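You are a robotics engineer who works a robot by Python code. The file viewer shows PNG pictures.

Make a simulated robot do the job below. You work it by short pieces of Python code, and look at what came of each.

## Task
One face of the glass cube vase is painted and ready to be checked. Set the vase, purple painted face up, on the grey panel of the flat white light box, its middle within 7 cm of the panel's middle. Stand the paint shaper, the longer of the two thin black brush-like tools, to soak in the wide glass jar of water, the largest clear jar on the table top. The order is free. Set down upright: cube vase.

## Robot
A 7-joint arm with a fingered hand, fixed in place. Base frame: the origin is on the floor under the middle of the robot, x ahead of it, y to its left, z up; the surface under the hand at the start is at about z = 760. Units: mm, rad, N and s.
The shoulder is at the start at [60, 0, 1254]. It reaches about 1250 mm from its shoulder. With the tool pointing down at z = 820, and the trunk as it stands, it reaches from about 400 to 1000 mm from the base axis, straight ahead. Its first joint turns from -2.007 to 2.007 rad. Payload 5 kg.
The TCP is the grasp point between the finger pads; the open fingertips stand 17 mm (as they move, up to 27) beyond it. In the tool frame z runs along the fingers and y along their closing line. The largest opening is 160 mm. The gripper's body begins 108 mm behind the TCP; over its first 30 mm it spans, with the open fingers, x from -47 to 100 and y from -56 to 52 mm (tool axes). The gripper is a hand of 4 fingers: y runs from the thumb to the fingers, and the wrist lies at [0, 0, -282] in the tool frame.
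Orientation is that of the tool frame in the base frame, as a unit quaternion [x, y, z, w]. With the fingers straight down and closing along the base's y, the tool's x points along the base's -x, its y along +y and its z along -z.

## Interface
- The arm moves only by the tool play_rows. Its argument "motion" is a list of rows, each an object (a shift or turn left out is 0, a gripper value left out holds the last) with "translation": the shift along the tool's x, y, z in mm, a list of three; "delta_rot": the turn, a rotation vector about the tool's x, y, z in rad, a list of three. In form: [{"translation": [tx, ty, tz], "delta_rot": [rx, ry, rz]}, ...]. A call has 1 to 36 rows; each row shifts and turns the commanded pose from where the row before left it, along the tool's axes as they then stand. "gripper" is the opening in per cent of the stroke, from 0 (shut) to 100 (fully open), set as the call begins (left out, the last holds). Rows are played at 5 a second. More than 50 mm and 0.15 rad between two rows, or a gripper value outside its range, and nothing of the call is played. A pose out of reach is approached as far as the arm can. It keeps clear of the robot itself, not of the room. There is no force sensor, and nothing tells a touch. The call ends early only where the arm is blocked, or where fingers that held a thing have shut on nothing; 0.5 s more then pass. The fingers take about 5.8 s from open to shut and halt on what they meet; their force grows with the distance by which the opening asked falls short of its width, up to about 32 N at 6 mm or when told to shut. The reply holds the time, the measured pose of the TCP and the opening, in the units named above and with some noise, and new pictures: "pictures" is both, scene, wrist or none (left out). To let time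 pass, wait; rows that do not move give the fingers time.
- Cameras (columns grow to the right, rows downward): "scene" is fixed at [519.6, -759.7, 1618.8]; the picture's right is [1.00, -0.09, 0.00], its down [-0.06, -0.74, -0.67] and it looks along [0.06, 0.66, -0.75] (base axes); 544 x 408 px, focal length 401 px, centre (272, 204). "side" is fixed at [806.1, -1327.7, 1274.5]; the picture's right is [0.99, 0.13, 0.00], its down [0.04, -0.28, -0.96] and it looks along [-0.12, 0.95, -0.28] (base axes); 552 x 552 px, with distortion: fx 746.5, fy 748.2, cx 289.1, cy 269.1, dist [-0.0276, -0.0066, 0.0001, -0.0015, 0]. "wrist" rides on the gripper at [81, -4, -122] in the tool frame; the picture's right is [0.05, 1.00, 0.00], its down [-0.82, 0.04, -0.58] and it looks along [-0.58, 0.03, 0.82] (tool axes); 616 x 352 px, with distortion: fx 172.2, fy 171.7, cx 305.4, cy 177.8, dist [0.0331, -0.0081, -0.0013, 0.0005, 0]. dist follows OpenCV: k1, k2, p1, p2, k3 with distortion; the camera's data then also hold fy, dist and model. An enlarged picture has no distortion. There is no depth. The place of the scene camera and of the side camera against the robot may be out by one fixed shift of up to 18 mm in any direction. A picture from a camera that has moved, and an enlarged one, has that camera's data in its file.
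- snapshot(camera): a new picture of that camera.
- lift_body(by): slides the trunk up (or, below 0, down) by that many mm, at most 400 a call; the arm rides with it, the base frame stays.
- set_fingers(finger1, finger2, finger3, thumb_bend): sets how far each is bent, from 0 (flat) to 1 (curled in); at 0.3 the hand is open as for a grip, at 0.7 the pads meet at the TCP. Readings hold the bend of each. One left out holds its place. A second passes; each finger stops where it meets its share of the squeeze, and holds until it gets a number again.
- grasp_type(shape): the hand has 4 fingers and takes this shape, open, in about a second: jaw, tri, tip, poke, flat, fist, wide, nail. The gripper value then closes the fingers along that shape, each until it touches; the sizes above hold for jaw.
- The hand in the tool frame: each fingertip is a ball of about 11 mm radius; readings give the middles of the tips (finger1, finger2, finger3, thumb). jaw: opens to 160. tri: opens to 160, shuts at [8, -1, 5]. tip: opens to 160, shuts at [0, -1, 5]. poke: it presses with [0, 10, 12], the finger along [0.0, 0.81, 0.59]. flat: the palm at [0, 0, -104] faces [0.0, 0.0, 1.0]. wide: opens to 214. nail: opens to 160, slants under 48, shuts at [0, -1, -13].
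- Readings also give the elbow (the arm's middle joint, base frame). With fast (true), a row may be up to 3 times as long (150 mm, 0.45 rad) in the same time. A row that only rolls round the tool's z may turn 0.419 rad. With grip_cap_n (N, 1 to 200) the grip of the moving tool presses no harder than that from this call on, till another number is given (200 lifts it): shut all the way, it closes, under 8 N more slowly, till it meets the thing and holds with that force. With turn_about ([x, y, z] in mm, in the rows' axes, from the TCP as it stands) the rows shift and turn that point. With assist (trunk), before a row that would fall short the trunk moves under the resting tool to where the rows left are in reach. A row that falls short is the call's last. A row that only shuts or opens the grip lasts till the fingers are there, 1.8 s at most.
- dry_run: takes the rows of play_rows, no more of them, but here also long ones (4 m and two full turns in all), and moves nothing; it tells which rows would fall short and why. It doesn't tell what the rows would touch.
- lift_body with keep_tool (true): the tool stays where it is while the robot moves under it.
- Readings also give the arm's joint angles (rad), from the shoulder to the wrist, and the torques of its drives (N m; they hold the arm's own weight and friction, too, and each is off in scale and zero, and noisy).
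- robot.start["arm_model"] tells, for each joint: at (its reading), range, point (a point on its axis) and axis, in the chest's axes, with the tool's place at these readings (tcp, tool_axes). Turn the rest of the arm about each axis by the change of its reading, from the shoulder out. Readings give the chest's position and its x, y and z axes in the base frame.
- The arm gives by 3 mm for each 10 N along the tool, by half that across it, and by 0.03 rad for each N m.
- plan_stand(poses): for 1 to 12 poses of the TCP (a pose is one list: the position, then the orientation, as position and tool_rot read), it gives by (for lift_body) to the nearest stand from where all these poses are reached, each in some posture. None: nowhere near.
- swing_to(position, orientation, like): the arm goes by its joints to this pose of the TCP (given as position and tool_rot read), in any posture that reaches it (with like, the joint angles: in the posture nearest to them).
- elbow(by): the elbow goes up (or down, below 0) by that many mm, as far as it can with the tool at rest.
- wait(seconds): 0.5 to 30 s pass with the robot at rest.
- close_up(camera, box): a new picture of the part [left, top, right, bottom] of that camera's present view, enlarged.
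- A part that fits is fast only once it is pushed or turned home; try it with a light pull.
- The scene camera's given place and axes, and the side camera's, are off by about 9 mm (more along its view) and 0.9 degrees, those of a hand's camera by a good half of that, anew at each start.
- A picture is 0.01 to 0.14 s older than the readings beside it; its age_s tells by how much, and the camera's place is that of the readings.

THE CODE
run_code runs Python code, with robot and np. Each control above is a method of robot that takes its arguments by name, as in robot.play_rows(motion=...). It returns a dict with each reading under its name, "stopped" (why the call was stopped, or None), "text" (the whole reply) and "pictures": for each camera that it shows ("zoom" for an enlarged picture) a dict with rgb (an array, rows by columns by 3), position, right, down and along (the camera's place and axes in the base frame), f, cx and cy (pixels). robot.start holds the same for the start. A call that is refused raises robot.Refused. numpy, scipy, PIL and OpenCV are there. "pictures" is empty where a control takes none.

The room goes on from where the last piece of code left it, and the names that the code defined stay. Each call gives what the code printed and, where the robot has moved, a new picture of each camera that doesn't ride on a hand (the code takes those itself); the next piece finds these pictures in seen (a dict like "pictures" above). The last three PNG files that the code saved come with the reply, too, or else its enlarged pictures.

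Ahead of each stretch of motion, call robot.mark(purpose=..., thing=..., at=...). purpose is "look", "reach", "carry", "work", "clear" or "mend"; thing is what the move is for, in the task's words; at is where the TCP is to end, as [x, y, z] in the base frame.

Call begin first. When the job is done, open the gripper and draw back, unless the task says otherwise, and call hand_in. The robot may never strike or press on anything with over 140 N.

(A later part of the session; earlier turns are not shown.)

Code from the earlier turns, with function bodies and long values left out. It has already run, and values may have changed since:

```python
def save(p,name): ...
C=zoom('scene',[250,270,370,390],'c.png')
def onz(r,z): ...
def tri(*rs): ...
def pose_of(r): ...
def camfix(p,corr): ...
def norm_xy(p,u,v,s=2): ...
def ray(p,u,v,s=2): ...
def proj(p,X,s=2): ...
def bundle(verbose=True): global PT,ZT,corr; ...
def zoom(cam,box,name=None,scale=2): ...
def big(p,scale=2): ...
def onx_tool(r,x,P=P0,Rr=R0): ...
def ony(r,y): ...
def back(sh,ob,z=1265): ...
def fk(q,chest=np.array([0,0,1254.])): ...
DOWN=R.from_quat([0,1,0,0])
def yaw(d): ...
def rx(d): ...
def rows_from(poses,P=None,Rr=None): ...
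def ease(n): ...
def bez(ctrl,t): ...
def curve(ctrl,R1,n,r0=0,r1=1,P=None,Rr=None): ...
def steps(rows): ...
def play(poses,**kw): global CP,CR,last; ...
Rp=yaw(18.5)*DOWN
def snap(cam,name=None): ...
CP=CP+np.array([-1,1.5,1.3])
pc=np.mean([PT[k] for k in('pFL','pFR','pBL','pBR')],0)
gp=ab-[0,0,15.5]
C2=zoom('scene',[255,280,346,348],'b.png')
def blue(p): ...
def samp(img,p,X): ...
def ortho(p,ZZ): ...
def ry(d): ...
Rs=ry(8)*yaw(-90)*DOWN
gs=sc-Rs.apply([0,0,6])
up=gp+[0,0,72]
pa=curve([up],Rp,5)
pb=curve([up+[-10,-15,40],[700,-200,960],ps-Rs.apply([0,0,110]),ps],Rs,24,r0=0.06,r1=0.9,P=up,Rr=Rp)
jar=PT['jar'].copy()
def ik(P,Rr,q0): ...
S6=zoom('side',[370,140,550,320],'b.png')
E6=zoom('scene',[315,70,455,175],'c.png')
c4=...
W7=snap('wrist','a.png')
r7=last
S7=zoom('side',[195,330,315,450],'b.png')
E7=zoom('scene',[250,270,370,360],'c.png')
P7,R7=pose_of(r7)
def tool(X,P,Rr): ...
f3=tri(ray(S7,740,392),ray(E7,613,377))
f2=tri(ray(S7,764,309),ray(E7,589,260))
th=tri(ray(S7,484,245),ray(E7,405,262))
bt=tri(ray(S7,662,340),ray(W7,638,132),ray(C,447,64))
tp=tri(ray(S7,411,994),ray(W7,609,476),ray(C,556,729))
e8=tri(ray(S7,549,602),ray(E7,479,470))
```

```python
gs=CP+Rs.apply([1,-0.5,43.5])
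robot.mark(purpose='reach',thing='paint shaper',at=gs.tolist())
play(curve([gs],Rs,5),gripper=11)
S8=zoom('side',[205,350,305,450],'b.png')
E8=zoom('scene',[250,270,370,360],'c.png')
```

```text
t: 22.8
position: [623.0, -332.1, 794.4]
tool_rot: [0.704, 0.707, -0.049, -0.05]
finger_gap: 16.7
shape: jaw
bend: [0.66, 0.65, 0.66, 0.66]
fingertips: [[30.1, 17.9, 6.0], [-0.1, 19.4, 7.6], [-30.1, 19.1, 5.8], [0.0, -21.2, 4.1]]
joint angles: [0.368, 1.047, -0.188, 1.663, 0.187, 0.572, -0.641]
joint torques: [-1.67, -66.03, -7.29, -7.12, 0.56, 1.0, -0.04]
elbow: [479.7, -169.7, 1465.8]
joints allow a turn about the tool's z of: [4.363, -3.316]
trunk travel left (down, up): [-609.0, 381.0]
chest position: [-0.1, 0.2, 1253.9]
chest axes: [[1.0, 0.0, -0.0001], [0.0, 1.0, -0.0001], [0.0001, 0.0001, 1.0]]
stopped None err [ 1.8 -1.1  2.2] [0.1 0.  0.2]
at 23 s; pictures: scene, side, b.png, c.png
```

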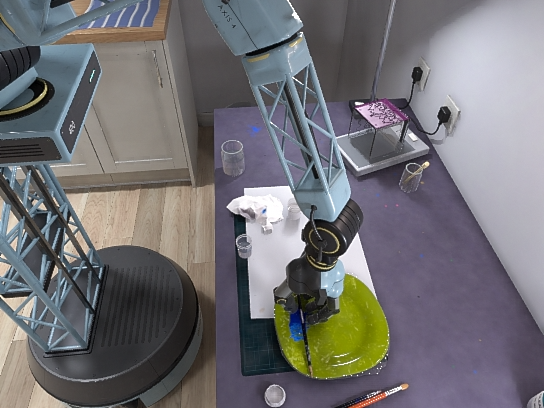

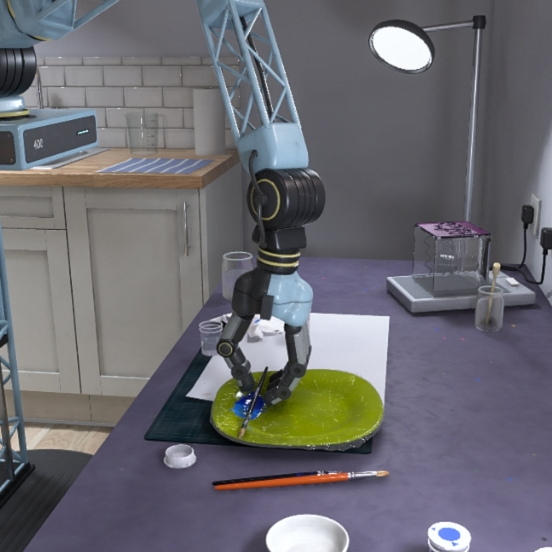

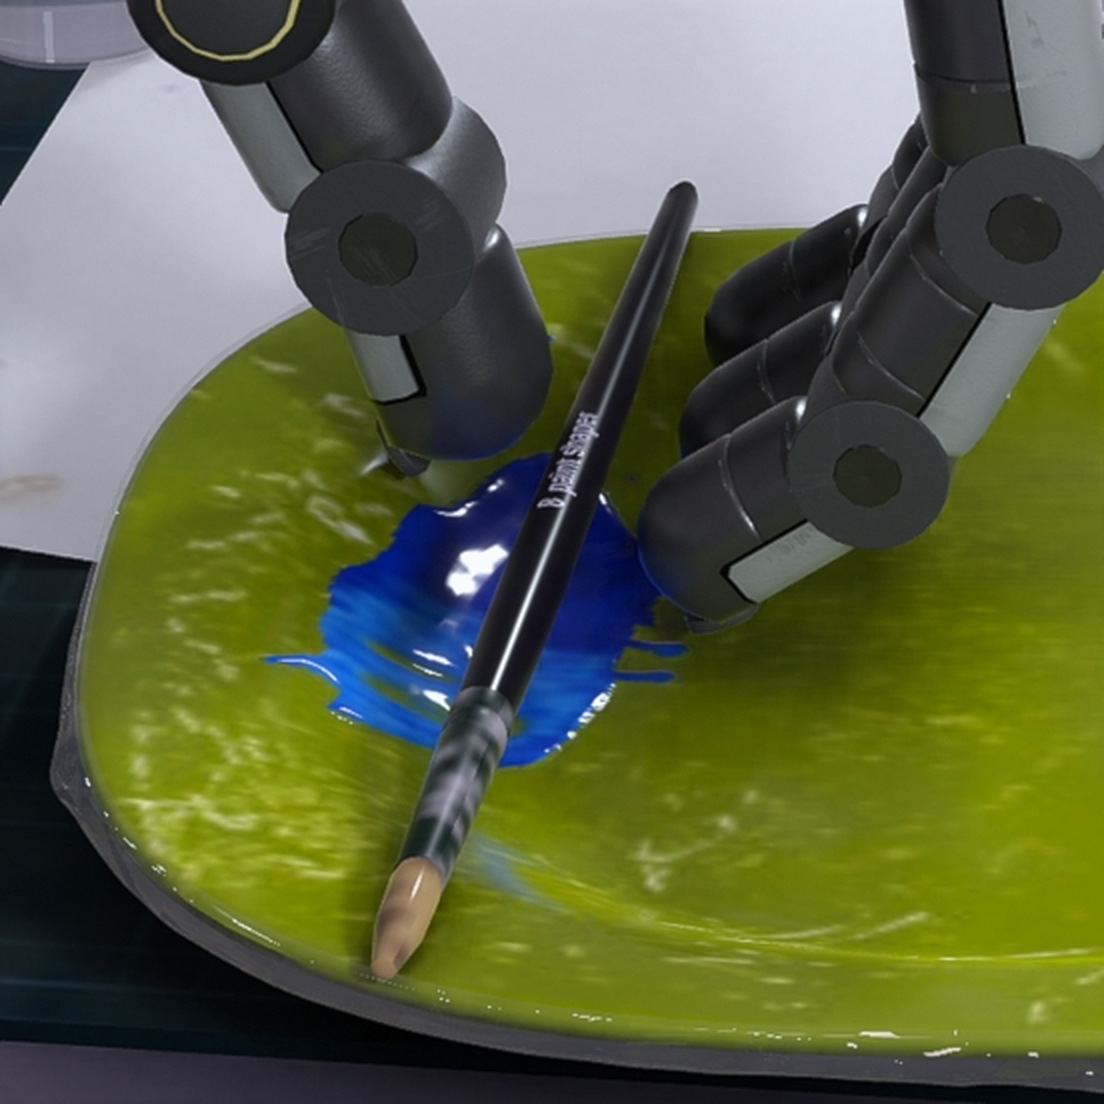

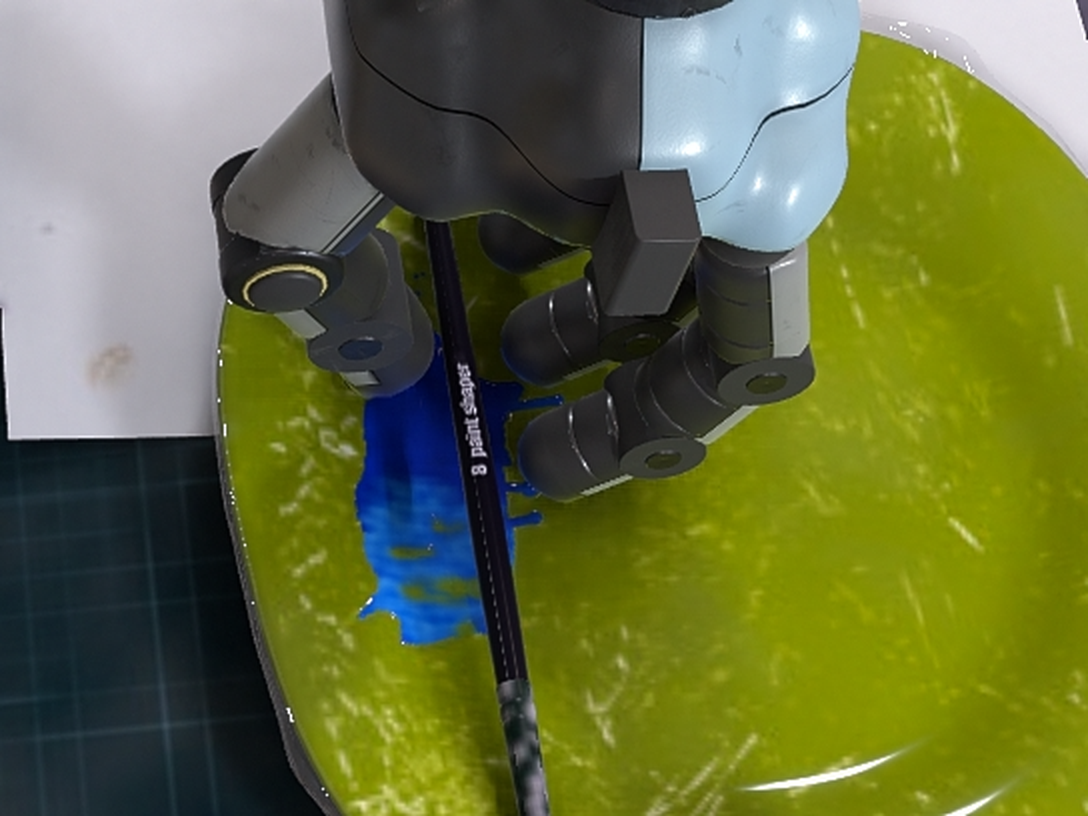

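```python
play([(gs,Rs)],gripper=0,grip_cap_n=10)
if 3<last['finger_gap']<10:
    robot.mark(purpose='carry',thing='paint shaper',at=[480,205,904])
    play(curve([gs+[0,0,25],gs+[0,6,55]],Rs,5))
r9=last
W9=zoom('wrist',[230,20,400,290],'a.png')
S9=zoom('side',[195,310,325,440],'b.png')
E9=zoom('scene',[235,260,385,372],'c.png')
```

```text
t: 24.3
position: [622.0, -332.3, 792.8]
tool_rot: [0.703, 0.708, -0.051, -0.05]
finger_gap: 1.0
shape: jaw
bend: [0.7, 0.7, 0.69, 0.69]
fingertips: [[29.3, 10.2, 5.6], [-0.7, 11.1, 6.9], [-30.4, 12.5, 6.5], [-0.7, -13.4, 4.1]]
joint angles: [0.365, 1.049, -0.19, 1.663, 0.185, 0.571, -0.641]
joint torques: [-2.56, -68.47, -8.45, -8.41, 0.49, 0.82, 0.24]
elbow: [479.7, -173.1, 1466.8]
joints allow a turn about the tool's z of: [4.363, -3.316]
trunk travel left (down, up): [-609.0, 381.0]
chest position: [0.8, 0.0, 1254.9]
chest axes: [[1.0, 0.0, 0.0], [0.0, 1.0, 0.0], [0.0, 0.0, 1.0]]
stopped None err [ 0.8 -1.3  0.6] [-0.1  0.2  0.4]
at 24 s; pictures: scene, side, a.png, b.png, c.png
```

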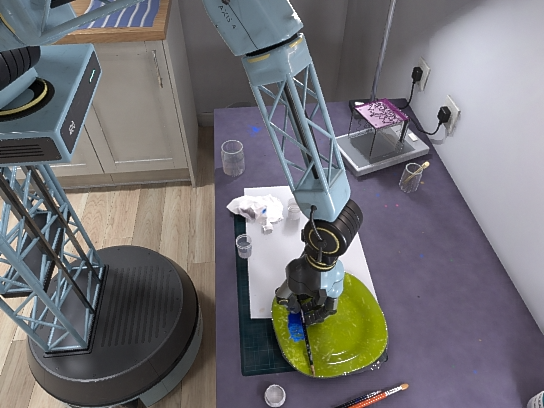

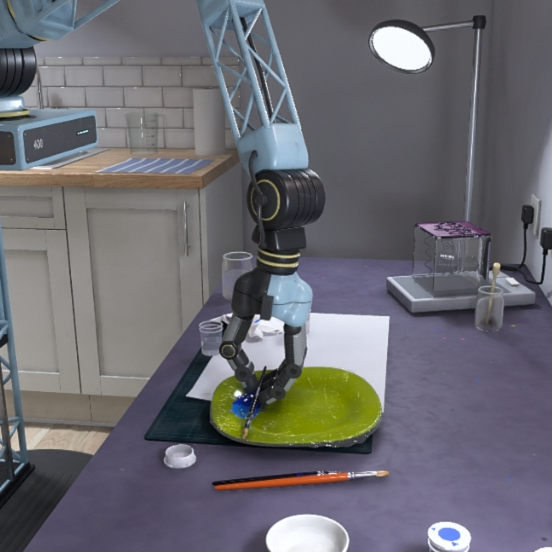

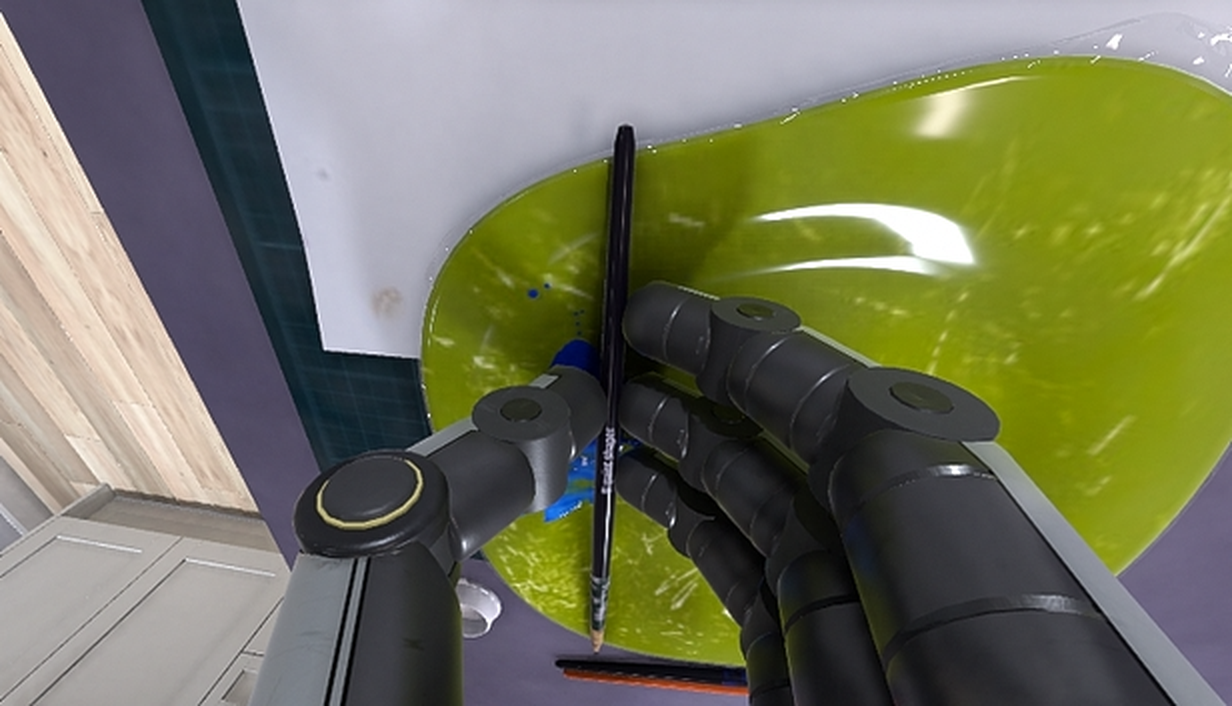

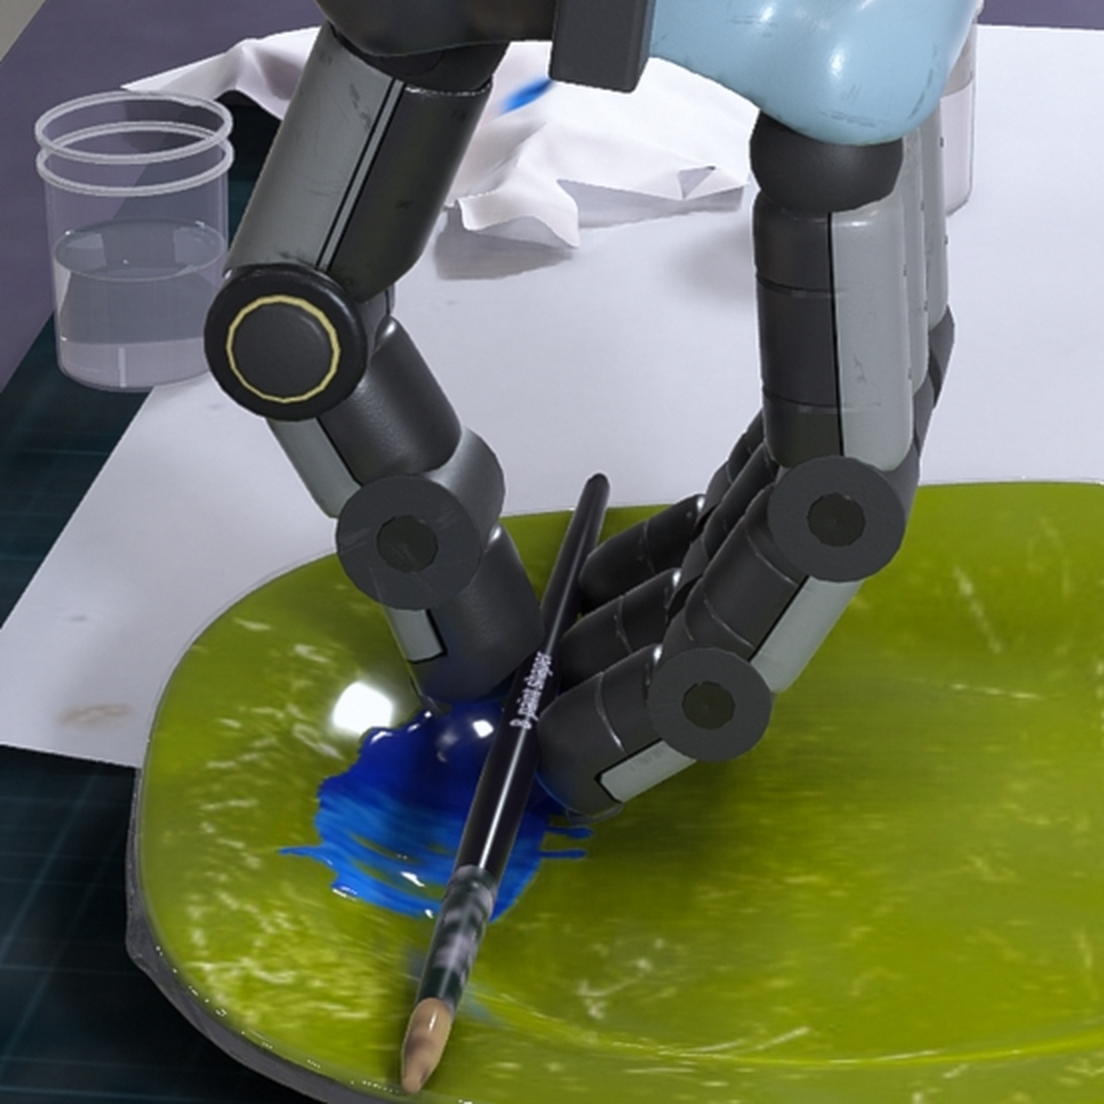

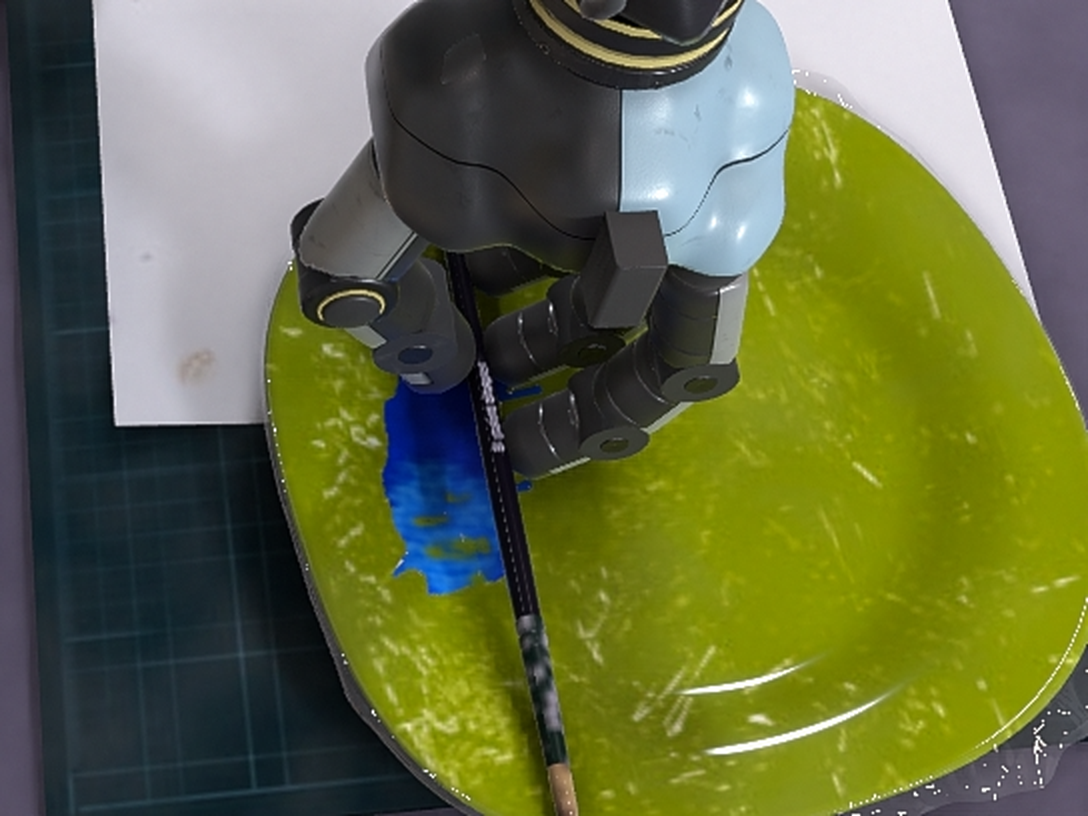

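```python
P9,R9=pose_of(r9)
W10=zoom('wrist',[265,125,370,215],'a.png')
S10=zoom('side',[215,355,307,447],'b.png')
E10=zoom('scene',[255,280,346,348],'c.png')
e8=tri(ray(S9,523,723),ray(E9,498,447));print('8',e8,tool(e8[0],P9,R9))
bt=tri(ray(S9,598,479),ray(W9,626,128));tp=tri(ray(S9,411,1088),ray(W9,597,651));print(bt,tp,tool(bt[0],P9,R9),tool(tp[0],P9,R9))
print('pl1',tri(ray(S9,280,851),ray(E9,393,575)),PT['pl1'])
```

```text
8 (array([ 623. , -365.3,  792.6]), [0.1, 0.1]) [-33.    0.8   0.1]
(array([ 618.4, -256.2,  789.5]), [0.3, 0.3]) (array([ 626.2, -481.3,  787.9]), [0.2, 0.2]) [76.1 -2.5  3.7] [-149.1    3.8    4.5]
pl1 (array([ 587.6, -397.2,  782.6]), [0.1, 0.1]) [ 588.9 -395.1  782.7]
at 24 s; pictures: a.png, b.png, c.png
```

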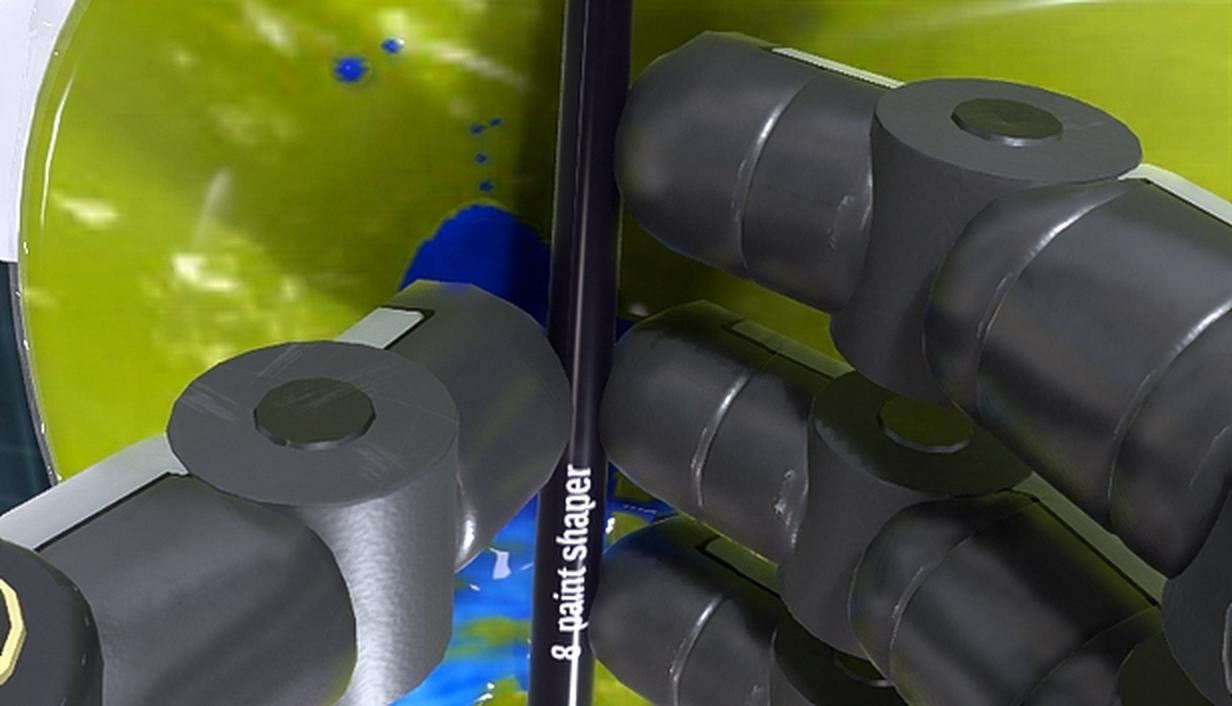

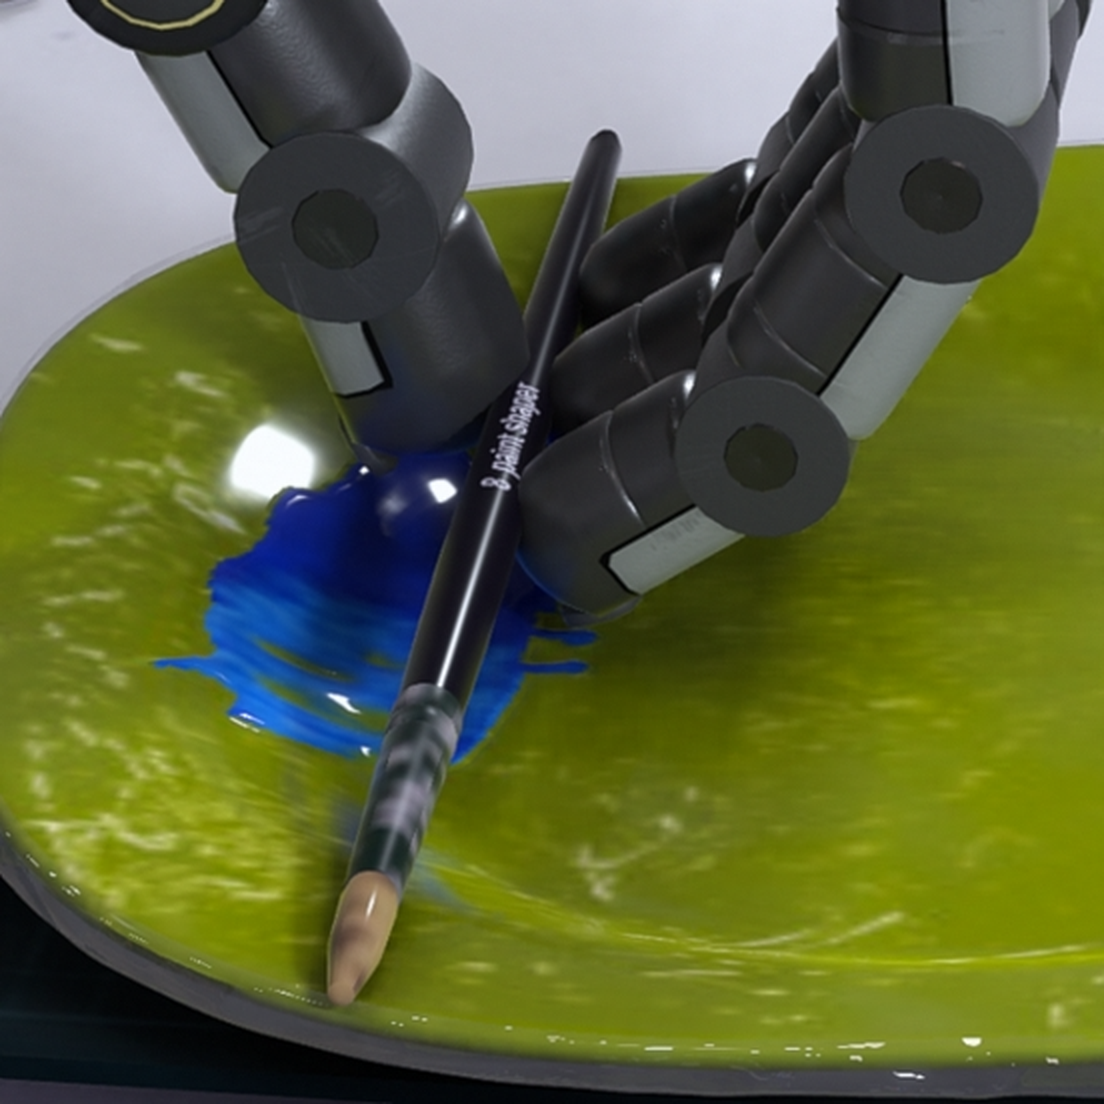

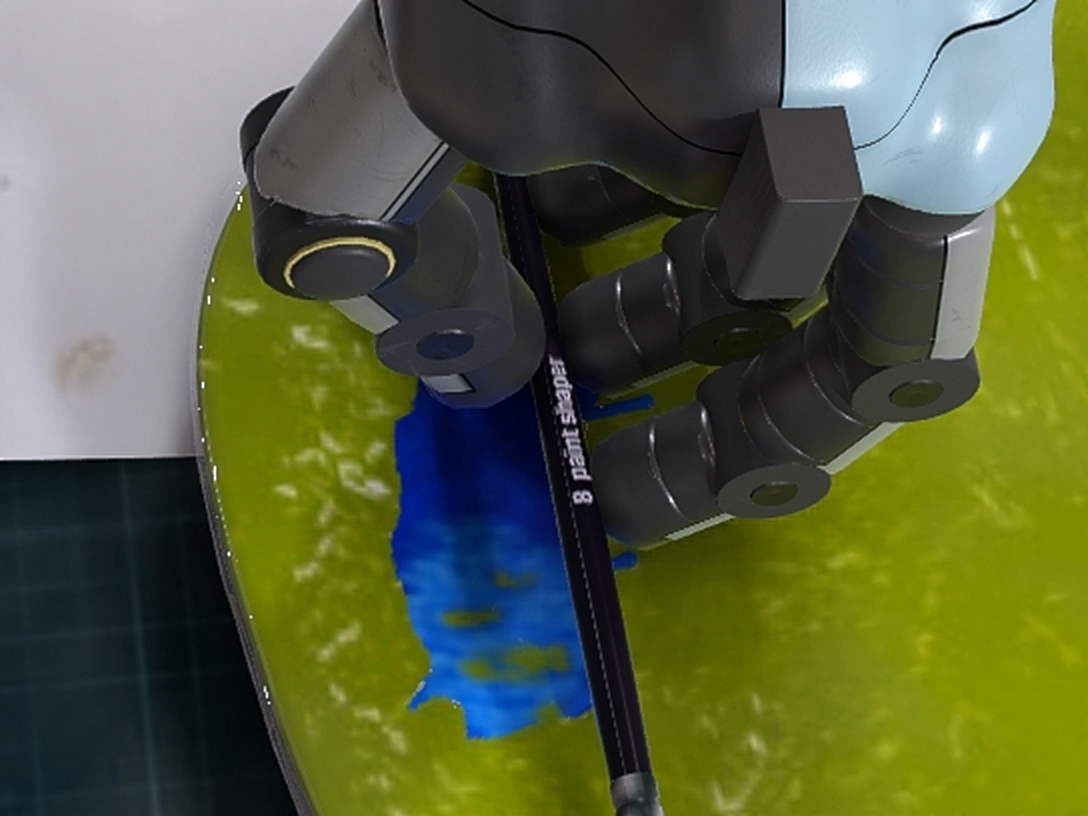

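```python
robot.mark(purpose='carry',thing='paint shaper',at=[480,205,904])
play(curve([gs+[0,0,30],gs+[0,6,60]],Rs,6))
r11=last
W11=zoom('wrist',[230,20,400,290],'a.png')
S11=zoom('side',[195,310,325,440],'b.png')
E11=zoom('scene',[235,265,385,377],'c.png')
```

```text
t: 26.0
position: [620.2, -325.5, 851.8]
tool_rot: [0.706, 0.705, -0.05, -0.049]
finger_gap: 1.3
shape: jaw
bend: [0.7, 0.7, 0.7, 0.69]
fingertips: [[30.2, 11.9, 6.0], [-0.7, 11.1, 6.9], [-30.3, 11.1, 7.2], [0.2, -14.4, 4.2]]
joint angles: [0.346, 0.946, -0.204, 1.716, 0.173, 0.623, -0.621]
joint torques: [-2.24, -70.06, -7.86, -9.94, 0.51, 0.9, 0.12]
elbow: [462.7, -153.0, 1513.4]
joints allow a turn about the tool's z of: [4.363, -3.316]
trunk travel left (down, up): [-609.0, 381.0]
chest position: [0.9, -0.1, 1254.9]
chest axes: [[1.0, 0.0, -0.0001], [0.0, 1.0, 0.0001], [0.0001, -0.0001, 1.0]]
stopped None err [-1.  -0.5 -0.4] [-0.1  0.  -0.1]
at 26 s; pictures: scene, side, a.png, b.png, c.png
```

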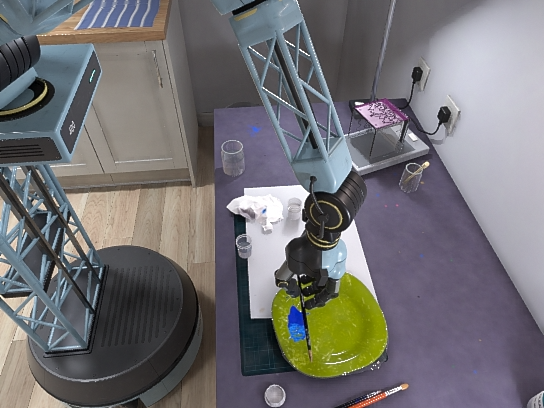

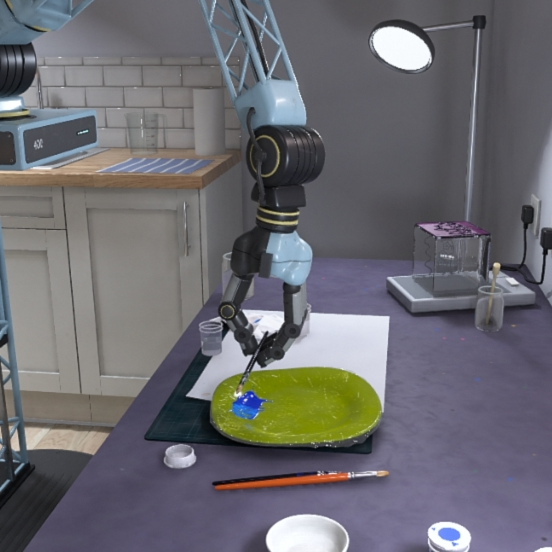

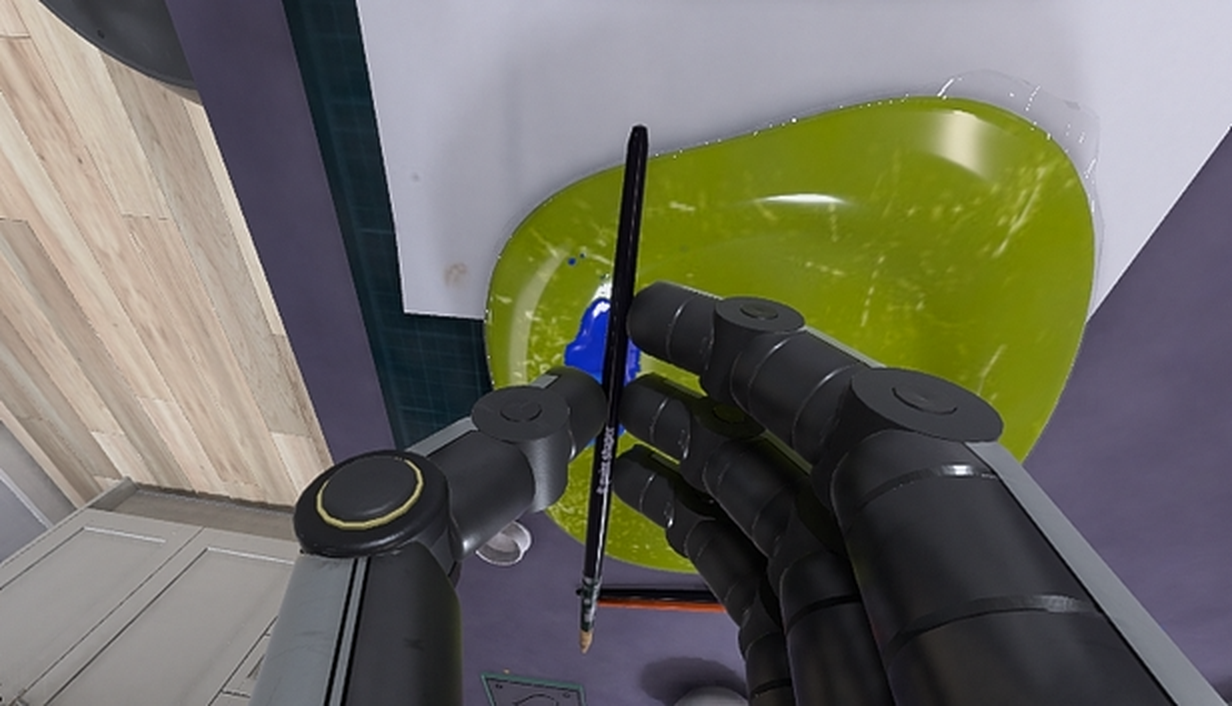

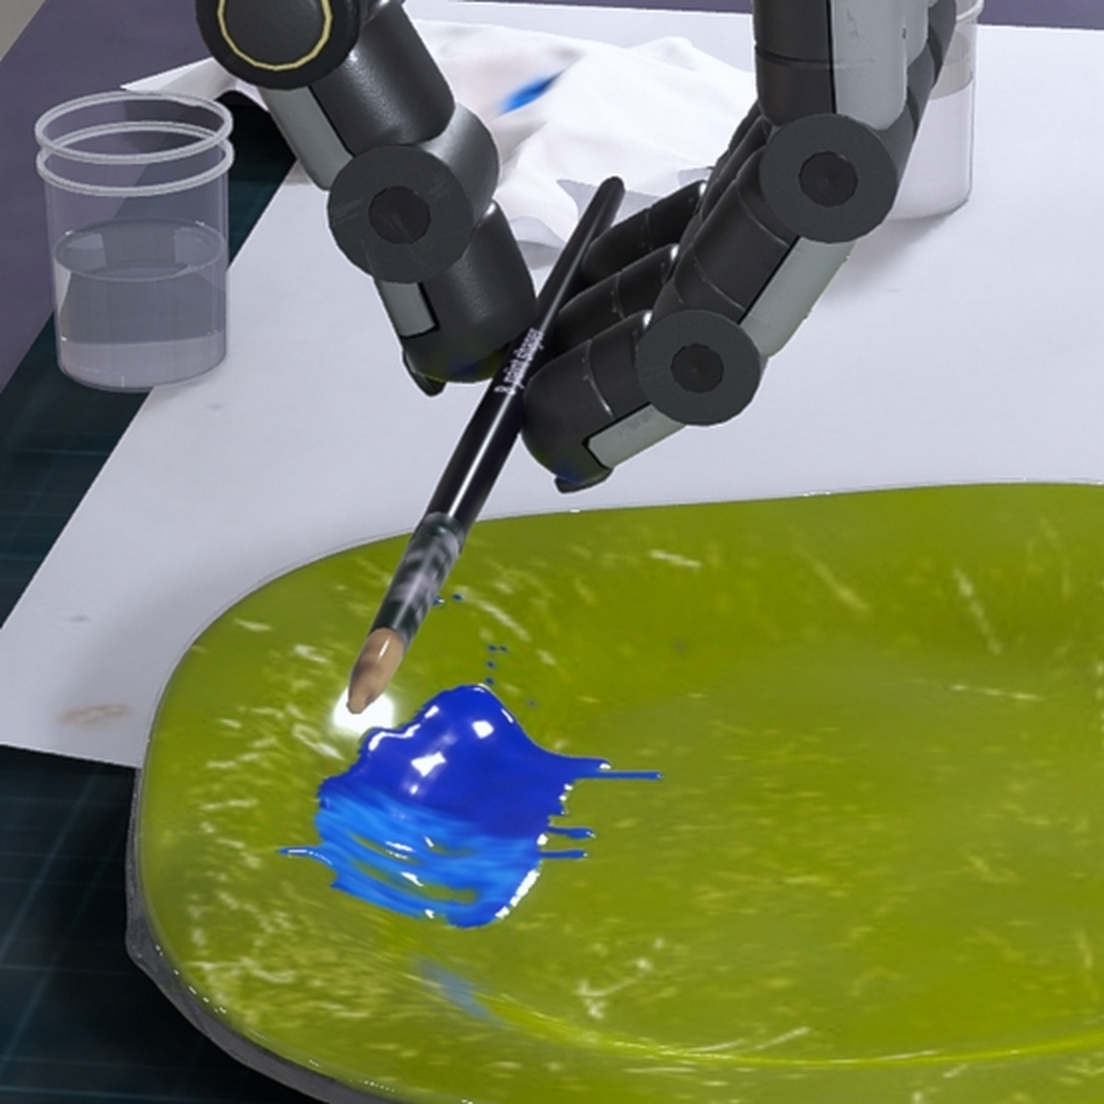

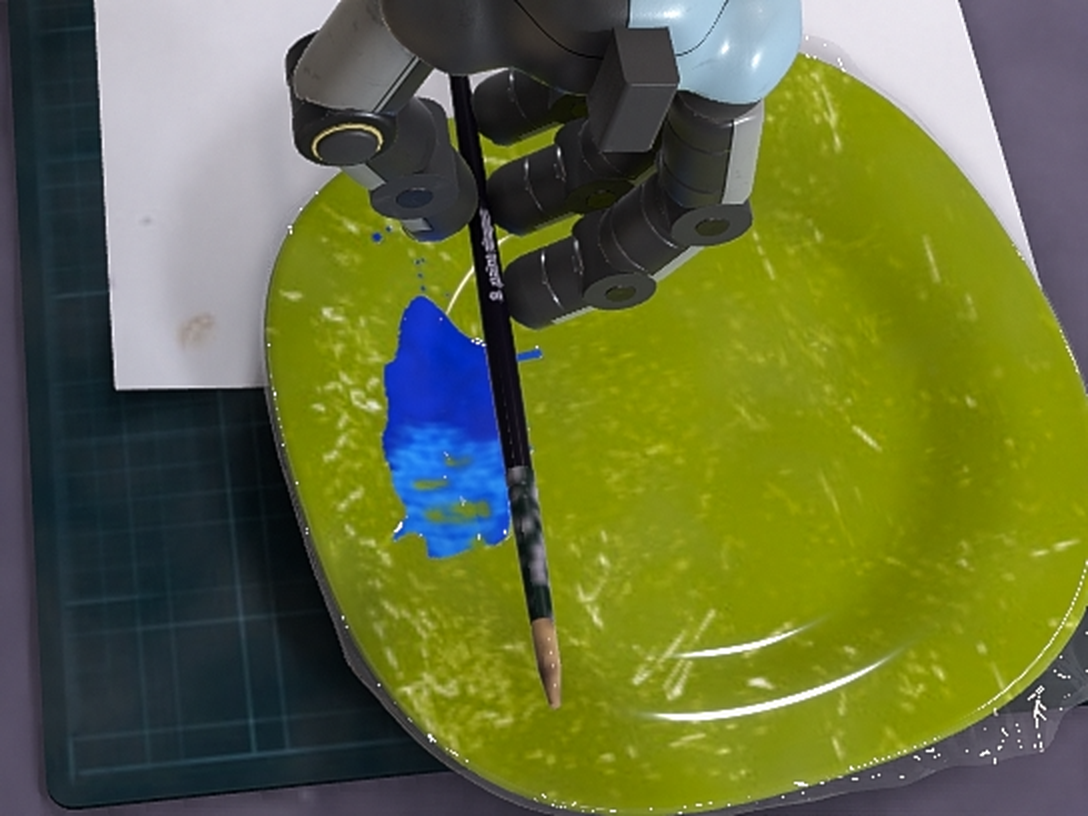

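```python
P11,R11=pose_of(r11)
tp=tri(ray(S11,357,708),ray(E11,556,708),ray(W11,584,652));bt=tri(ray(S11,615,182),ray(W11,641,128))
tipT=tool(tp[0],P11,R11);butT=tool(bt[0],P11,R11);print(tp,bt,tipT,butT)
axT=(butT-tipT)/np.linalg.norm(butT-tipT)
Rf=yaw(15)*rx(62.5)*yaw(-90)*DOWN
ax=Rf.apply(axT);h=np.array([ax[0],ax[1],0]);h/=np.linalg.norm(h);print('lean',np.degrees(np.arccos(ax[2])),h.round(2).tolist())
tip_above=np.array([jar[0],jar[1],872])+h*4
Pa=tip_above-Rf.apply(tipT)
tip_end=np.array([jar[0],jar[1],768.])-h*23
Pe=tip_end-Rf.apply(tipT);print(Pa,Pe)
pcar=curve([CP+[0,30,110],Pa+[25,-110,45],Pa],Rf,22,r0=0.08,r1=0.92)
print(steps(rows_from(pcar)))
q=np.array(r11['joint angles'])
for p,r in pcar[::2]:
    q=ik(p,r,q);print(p,p+r.apply(tipT),q.round(2).tolist())
print(robot.dry_run(motion=rows_from(pcar+[(Pe,Rf),(Pe-Rf.apply([0,0,120]),Rf)]))['text'])
print('lowest finger',Pe+Rf.apply([-30,11,6]))
```

```text
(array([ 617.9, -474.6,  847.5]), [0.1, 0.1, 0.0]) (array([ 621.3, -249.2,  845.9]), [0.3, 0.3]) [-149.1   -1.4    4.8] [76.3  1.8  5.6]
lean 27.71462013103077 [-0.23, 0.97, 0.0]
[ 473.8  234.7 1006.4] [480.  208.4 902.4]
(np.float64(44.5), np.float64(0.094))
[ 621.1 -324.1  855.3] [ 619.  -473.1  850.7] [0.6, 0.93, 0.14, 1.72, -0.3, 0.64, -0.25]
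[ 619.1 -311.8  876.9] [ 617.  -460.8  872.3] [0.62, 0.89, 0.19, 1.75, -0.36, 0.66, -0.19]
[ 610.9 -276.4  908. ] [ 610.  -424.9  895.3] [0.61, 0.83, 0.21, 1.81, -0.26, 0.69, -0.26]
[ 596.  -218.9  939.4] [ 598.  -364.2  906. ] [0.61, 0.76, 0.21, 1.87, -0.06, 0.74, -0.43]
[ 576.2 -145.6  967.3] [ 581.6 -283.2  909.9] [0.58, 0.7, 0.22, 1.95, 0.17, 0.79, -0.62]
[553.7 -63.7 990.2] [ 562.4 -188.3  908.6] [0.54, 0.67, 0.21, 2.03, 0.4, 0.86, -0.79]
[ 530.7   19.6 1006.8] [542.2 -87.6 903.8] [0.48, 0.66, 0.21, 2.11, 0.62, 0.92, -0.96]
[ 509.5   97.1 1016.2] [523.1   9.  896.6] [0.41, 0.68, 0.21, 2.17, 0.81, 0.97, -1.12]
[ 492.1  161.9 1018.2] [507.   91.8 887.4] [0.33, 0.73, 0.21, 2.21, 0.97, 1.02, -1.26]
[ 480.1  208.3 1013.8] [495.5 145.5 879.3] [0.25, 0.76, 0.21, 2.24, 1.08, 1.03, -1.34]
[ 474.4  231.8 1007.5] [489.8 169.1 873.1] [0.2, 0.77, 0.2, 2.25, 1.14, 1.01, -1.37]
every row is in reach
fingertips at the last pose, as now bent (base frame): [[513.0, 127.0, 982.0], [516.0, 114.0, 954.0], [520.0, 101.0, 928.0], [492.0, 105.0, 956.0]]
lowest finger [492.8 203.  873. ]
at 26 s; pictures: scene, side
```

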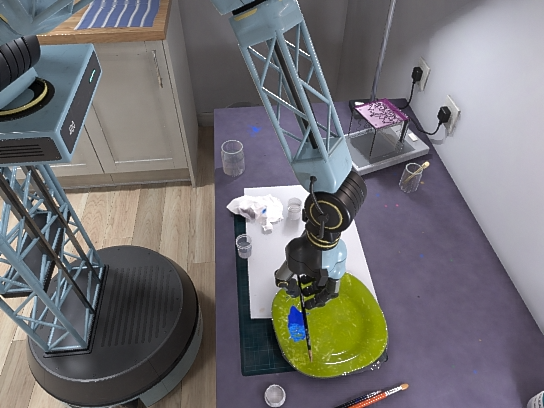

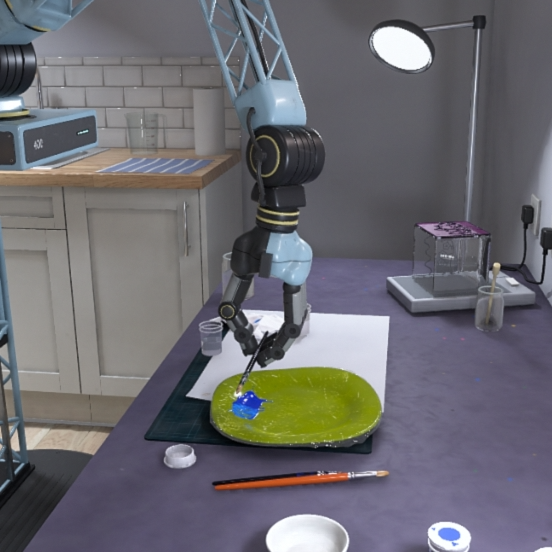

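```python
robot.mark(purpose='carry',thing='paint shaper',at=Pe.tolist())
play(pcar);r12=last
W12=zoom('wrist',[230,120,400,300],'a.png')
S12=zoom('side',[175,175,305,305],'b.png')
E12=zoom('scene',[165,80,305,185],'c.png')
```

```text
t: 30.9
position: [476.0, 235.2, 1005.8]
tool_rot: [0.52, 0.679, 0.316, -0.411]
finger_gap: 0.6
shape: jaw
bend: [0.69, 0.69, 0.7, 0.7]
fingertips: [[30.4, 11.6, 7.0], [-0.7, 11.1, 6.9], [-30.3, 11.1, 7.2], [0.1, -14.6, 4.8]]
joint angles: [0.501, 0.86, 0.553, 2.248, 0.946, 0.782, -1.206]
joint torques: [-2.14, -54.38, -1.01, -3.3, 1.01, 2.47, 0.01]
elbow: [423.5, -175.3, 1551.8]
joints allow a turn about the tool's z of: [4.363, -3.491]
trunk travel left (down, up): [-609.0, 381.0]
chest position: [1.1, 0.1, 1255.2]
chest axes: [[1.0, 0.0, -0.0002], [0.0, 1.0, -0.0001], [0.0002, 0.0001, 1.0]]
stopped None err [ 2.2  0.5 -0.6] [-0.  -0.1  0. ]
at 31 s; pictures: scene, side, a.png, b.png, c.png
```

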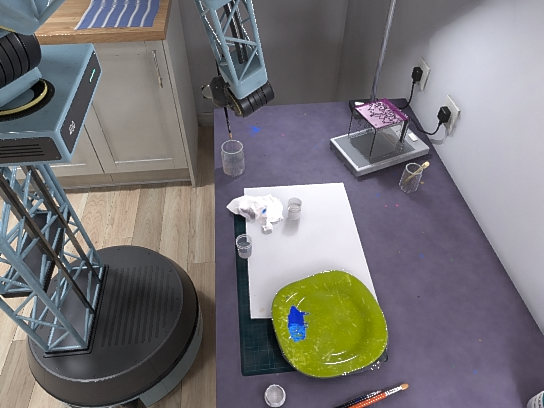

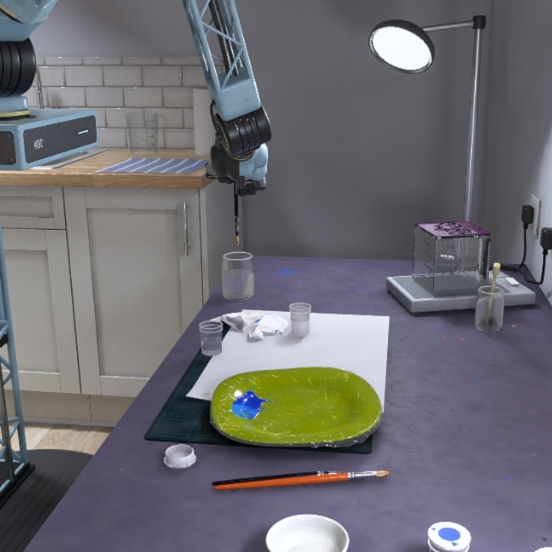

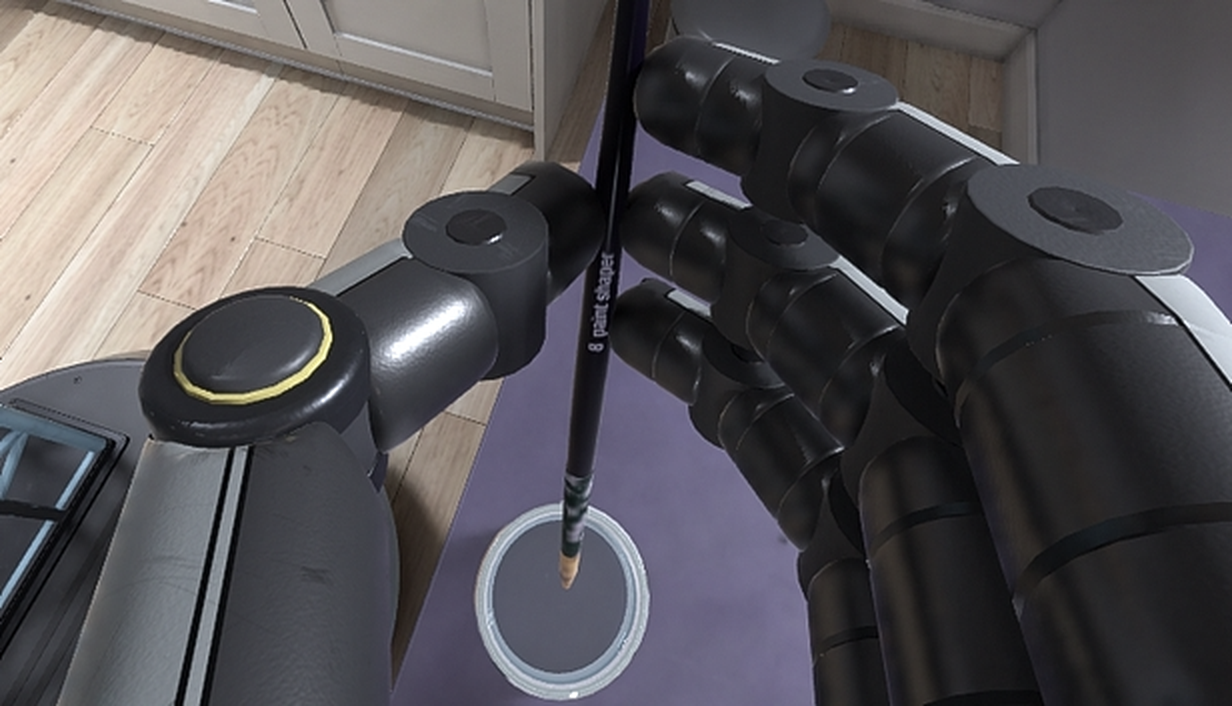

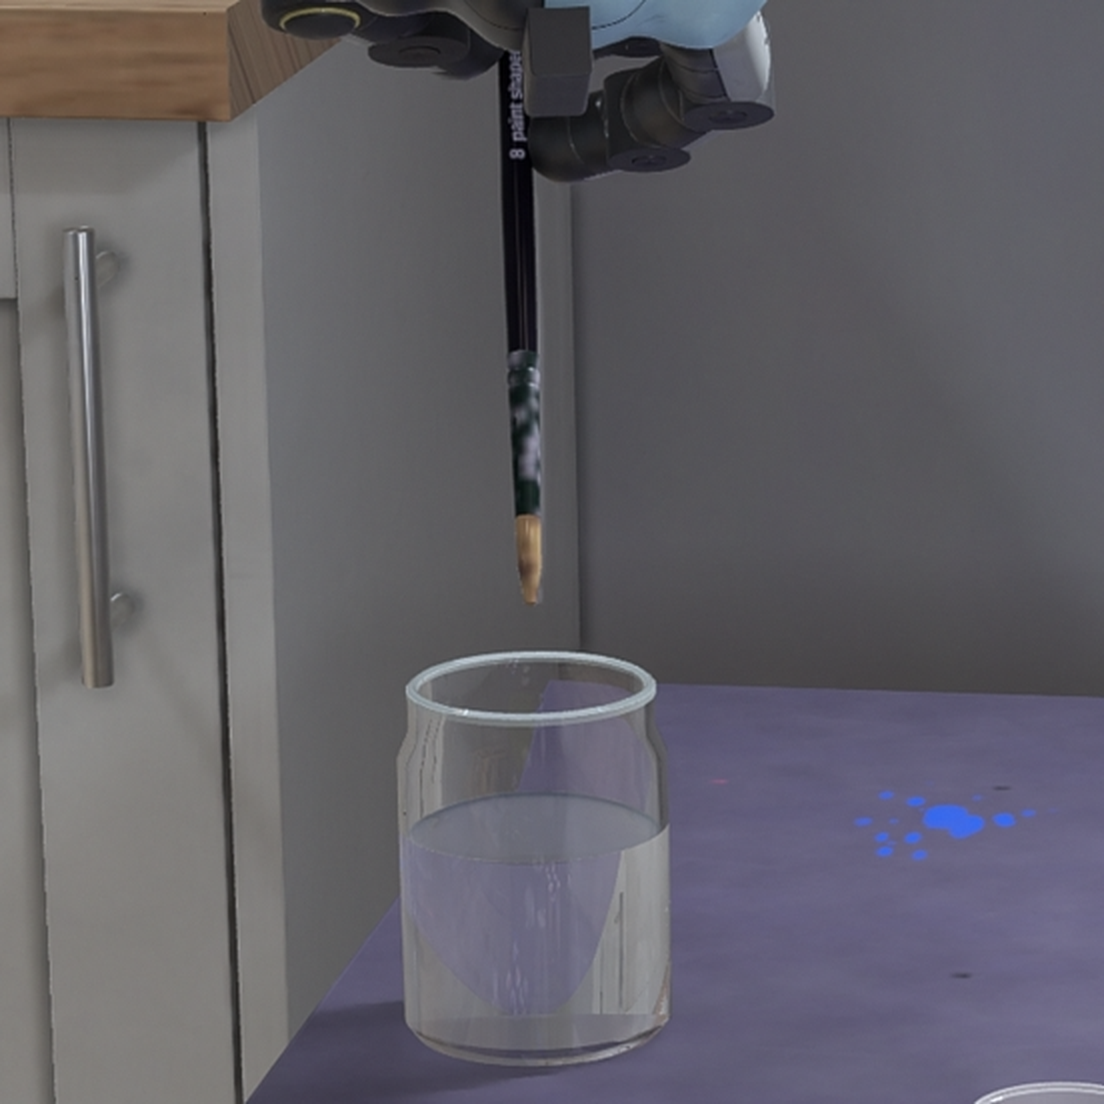

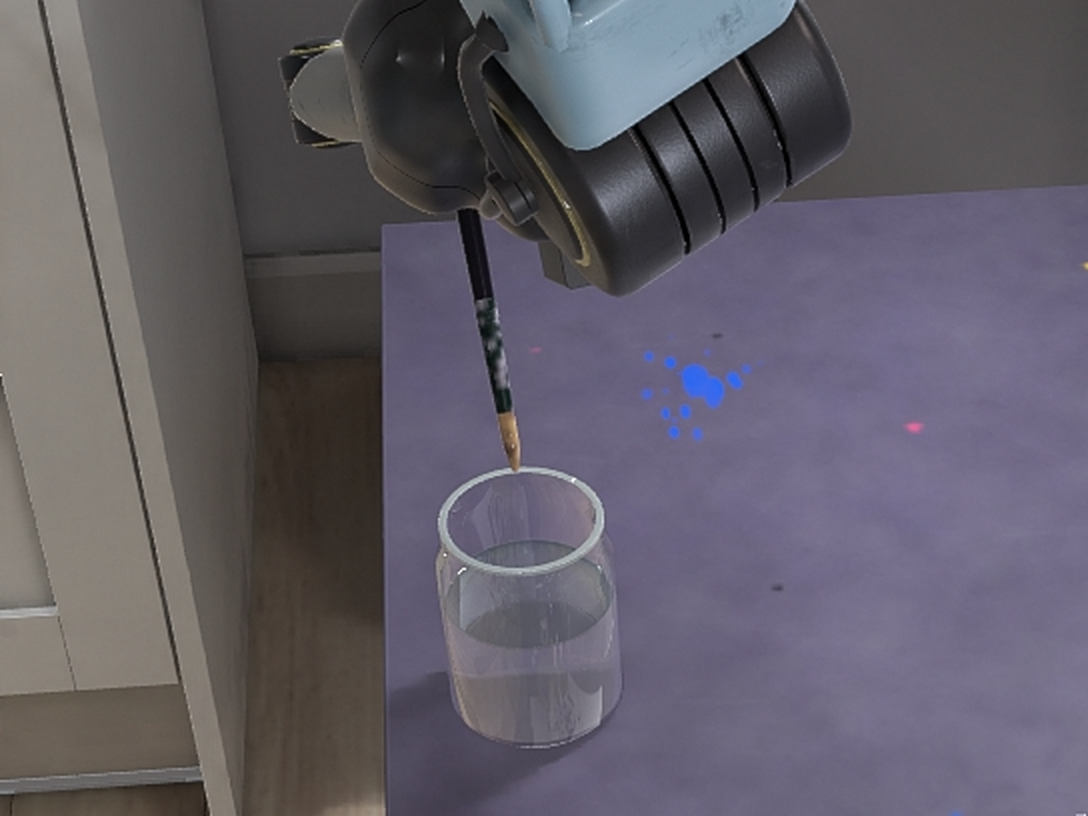

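```python
tp=tri(ray(S12,531,603),ray(E12,515,470),ray(W12,567,587));jc=tri(ray(S12,531,688),ray(E12,521,520),ray(W12,562,601))
print(tp,jc,tip_above)
print([onz(ray(W12,*uv),850) for uv in((482,598),(642,606),(566,510),(558,692))])
print([onz(ray(W12,*uv),765) for uv in((495,596),(628,602),(565,522),(557,675))])
Z=zoom('side',[215,275,265,305],'a.png')
print([ony(ray(S12,538,v),136) for v in(1066,1058,1048)])
```

```text
(array([490.1, 171.4, 871.3]), [0.3, 0.8, 0.9]) (array([490.5, 166.8, 850.9]), [0.4, 0.7, 0.7]) [489.1 172.  872. ]
[array([463.1, 159.2, 850. ]), array([519.6, 173.4, 850. ]), array([483.5, 196.3, 850. ]), array([498.1, 140. , 850. ])]
[array([462.5, 158.4, 765. ]), array([523.5, 174. , 765. ]), array([484.6, 198.7, 765. ]), array([500. , 136.8, 765. ])]
[array([496. , 136. , 761.6]), array([496.1, 136. , 763.7]), array([496.1, 136. , 766.3])]
at 31 s; pictures: a.png
```

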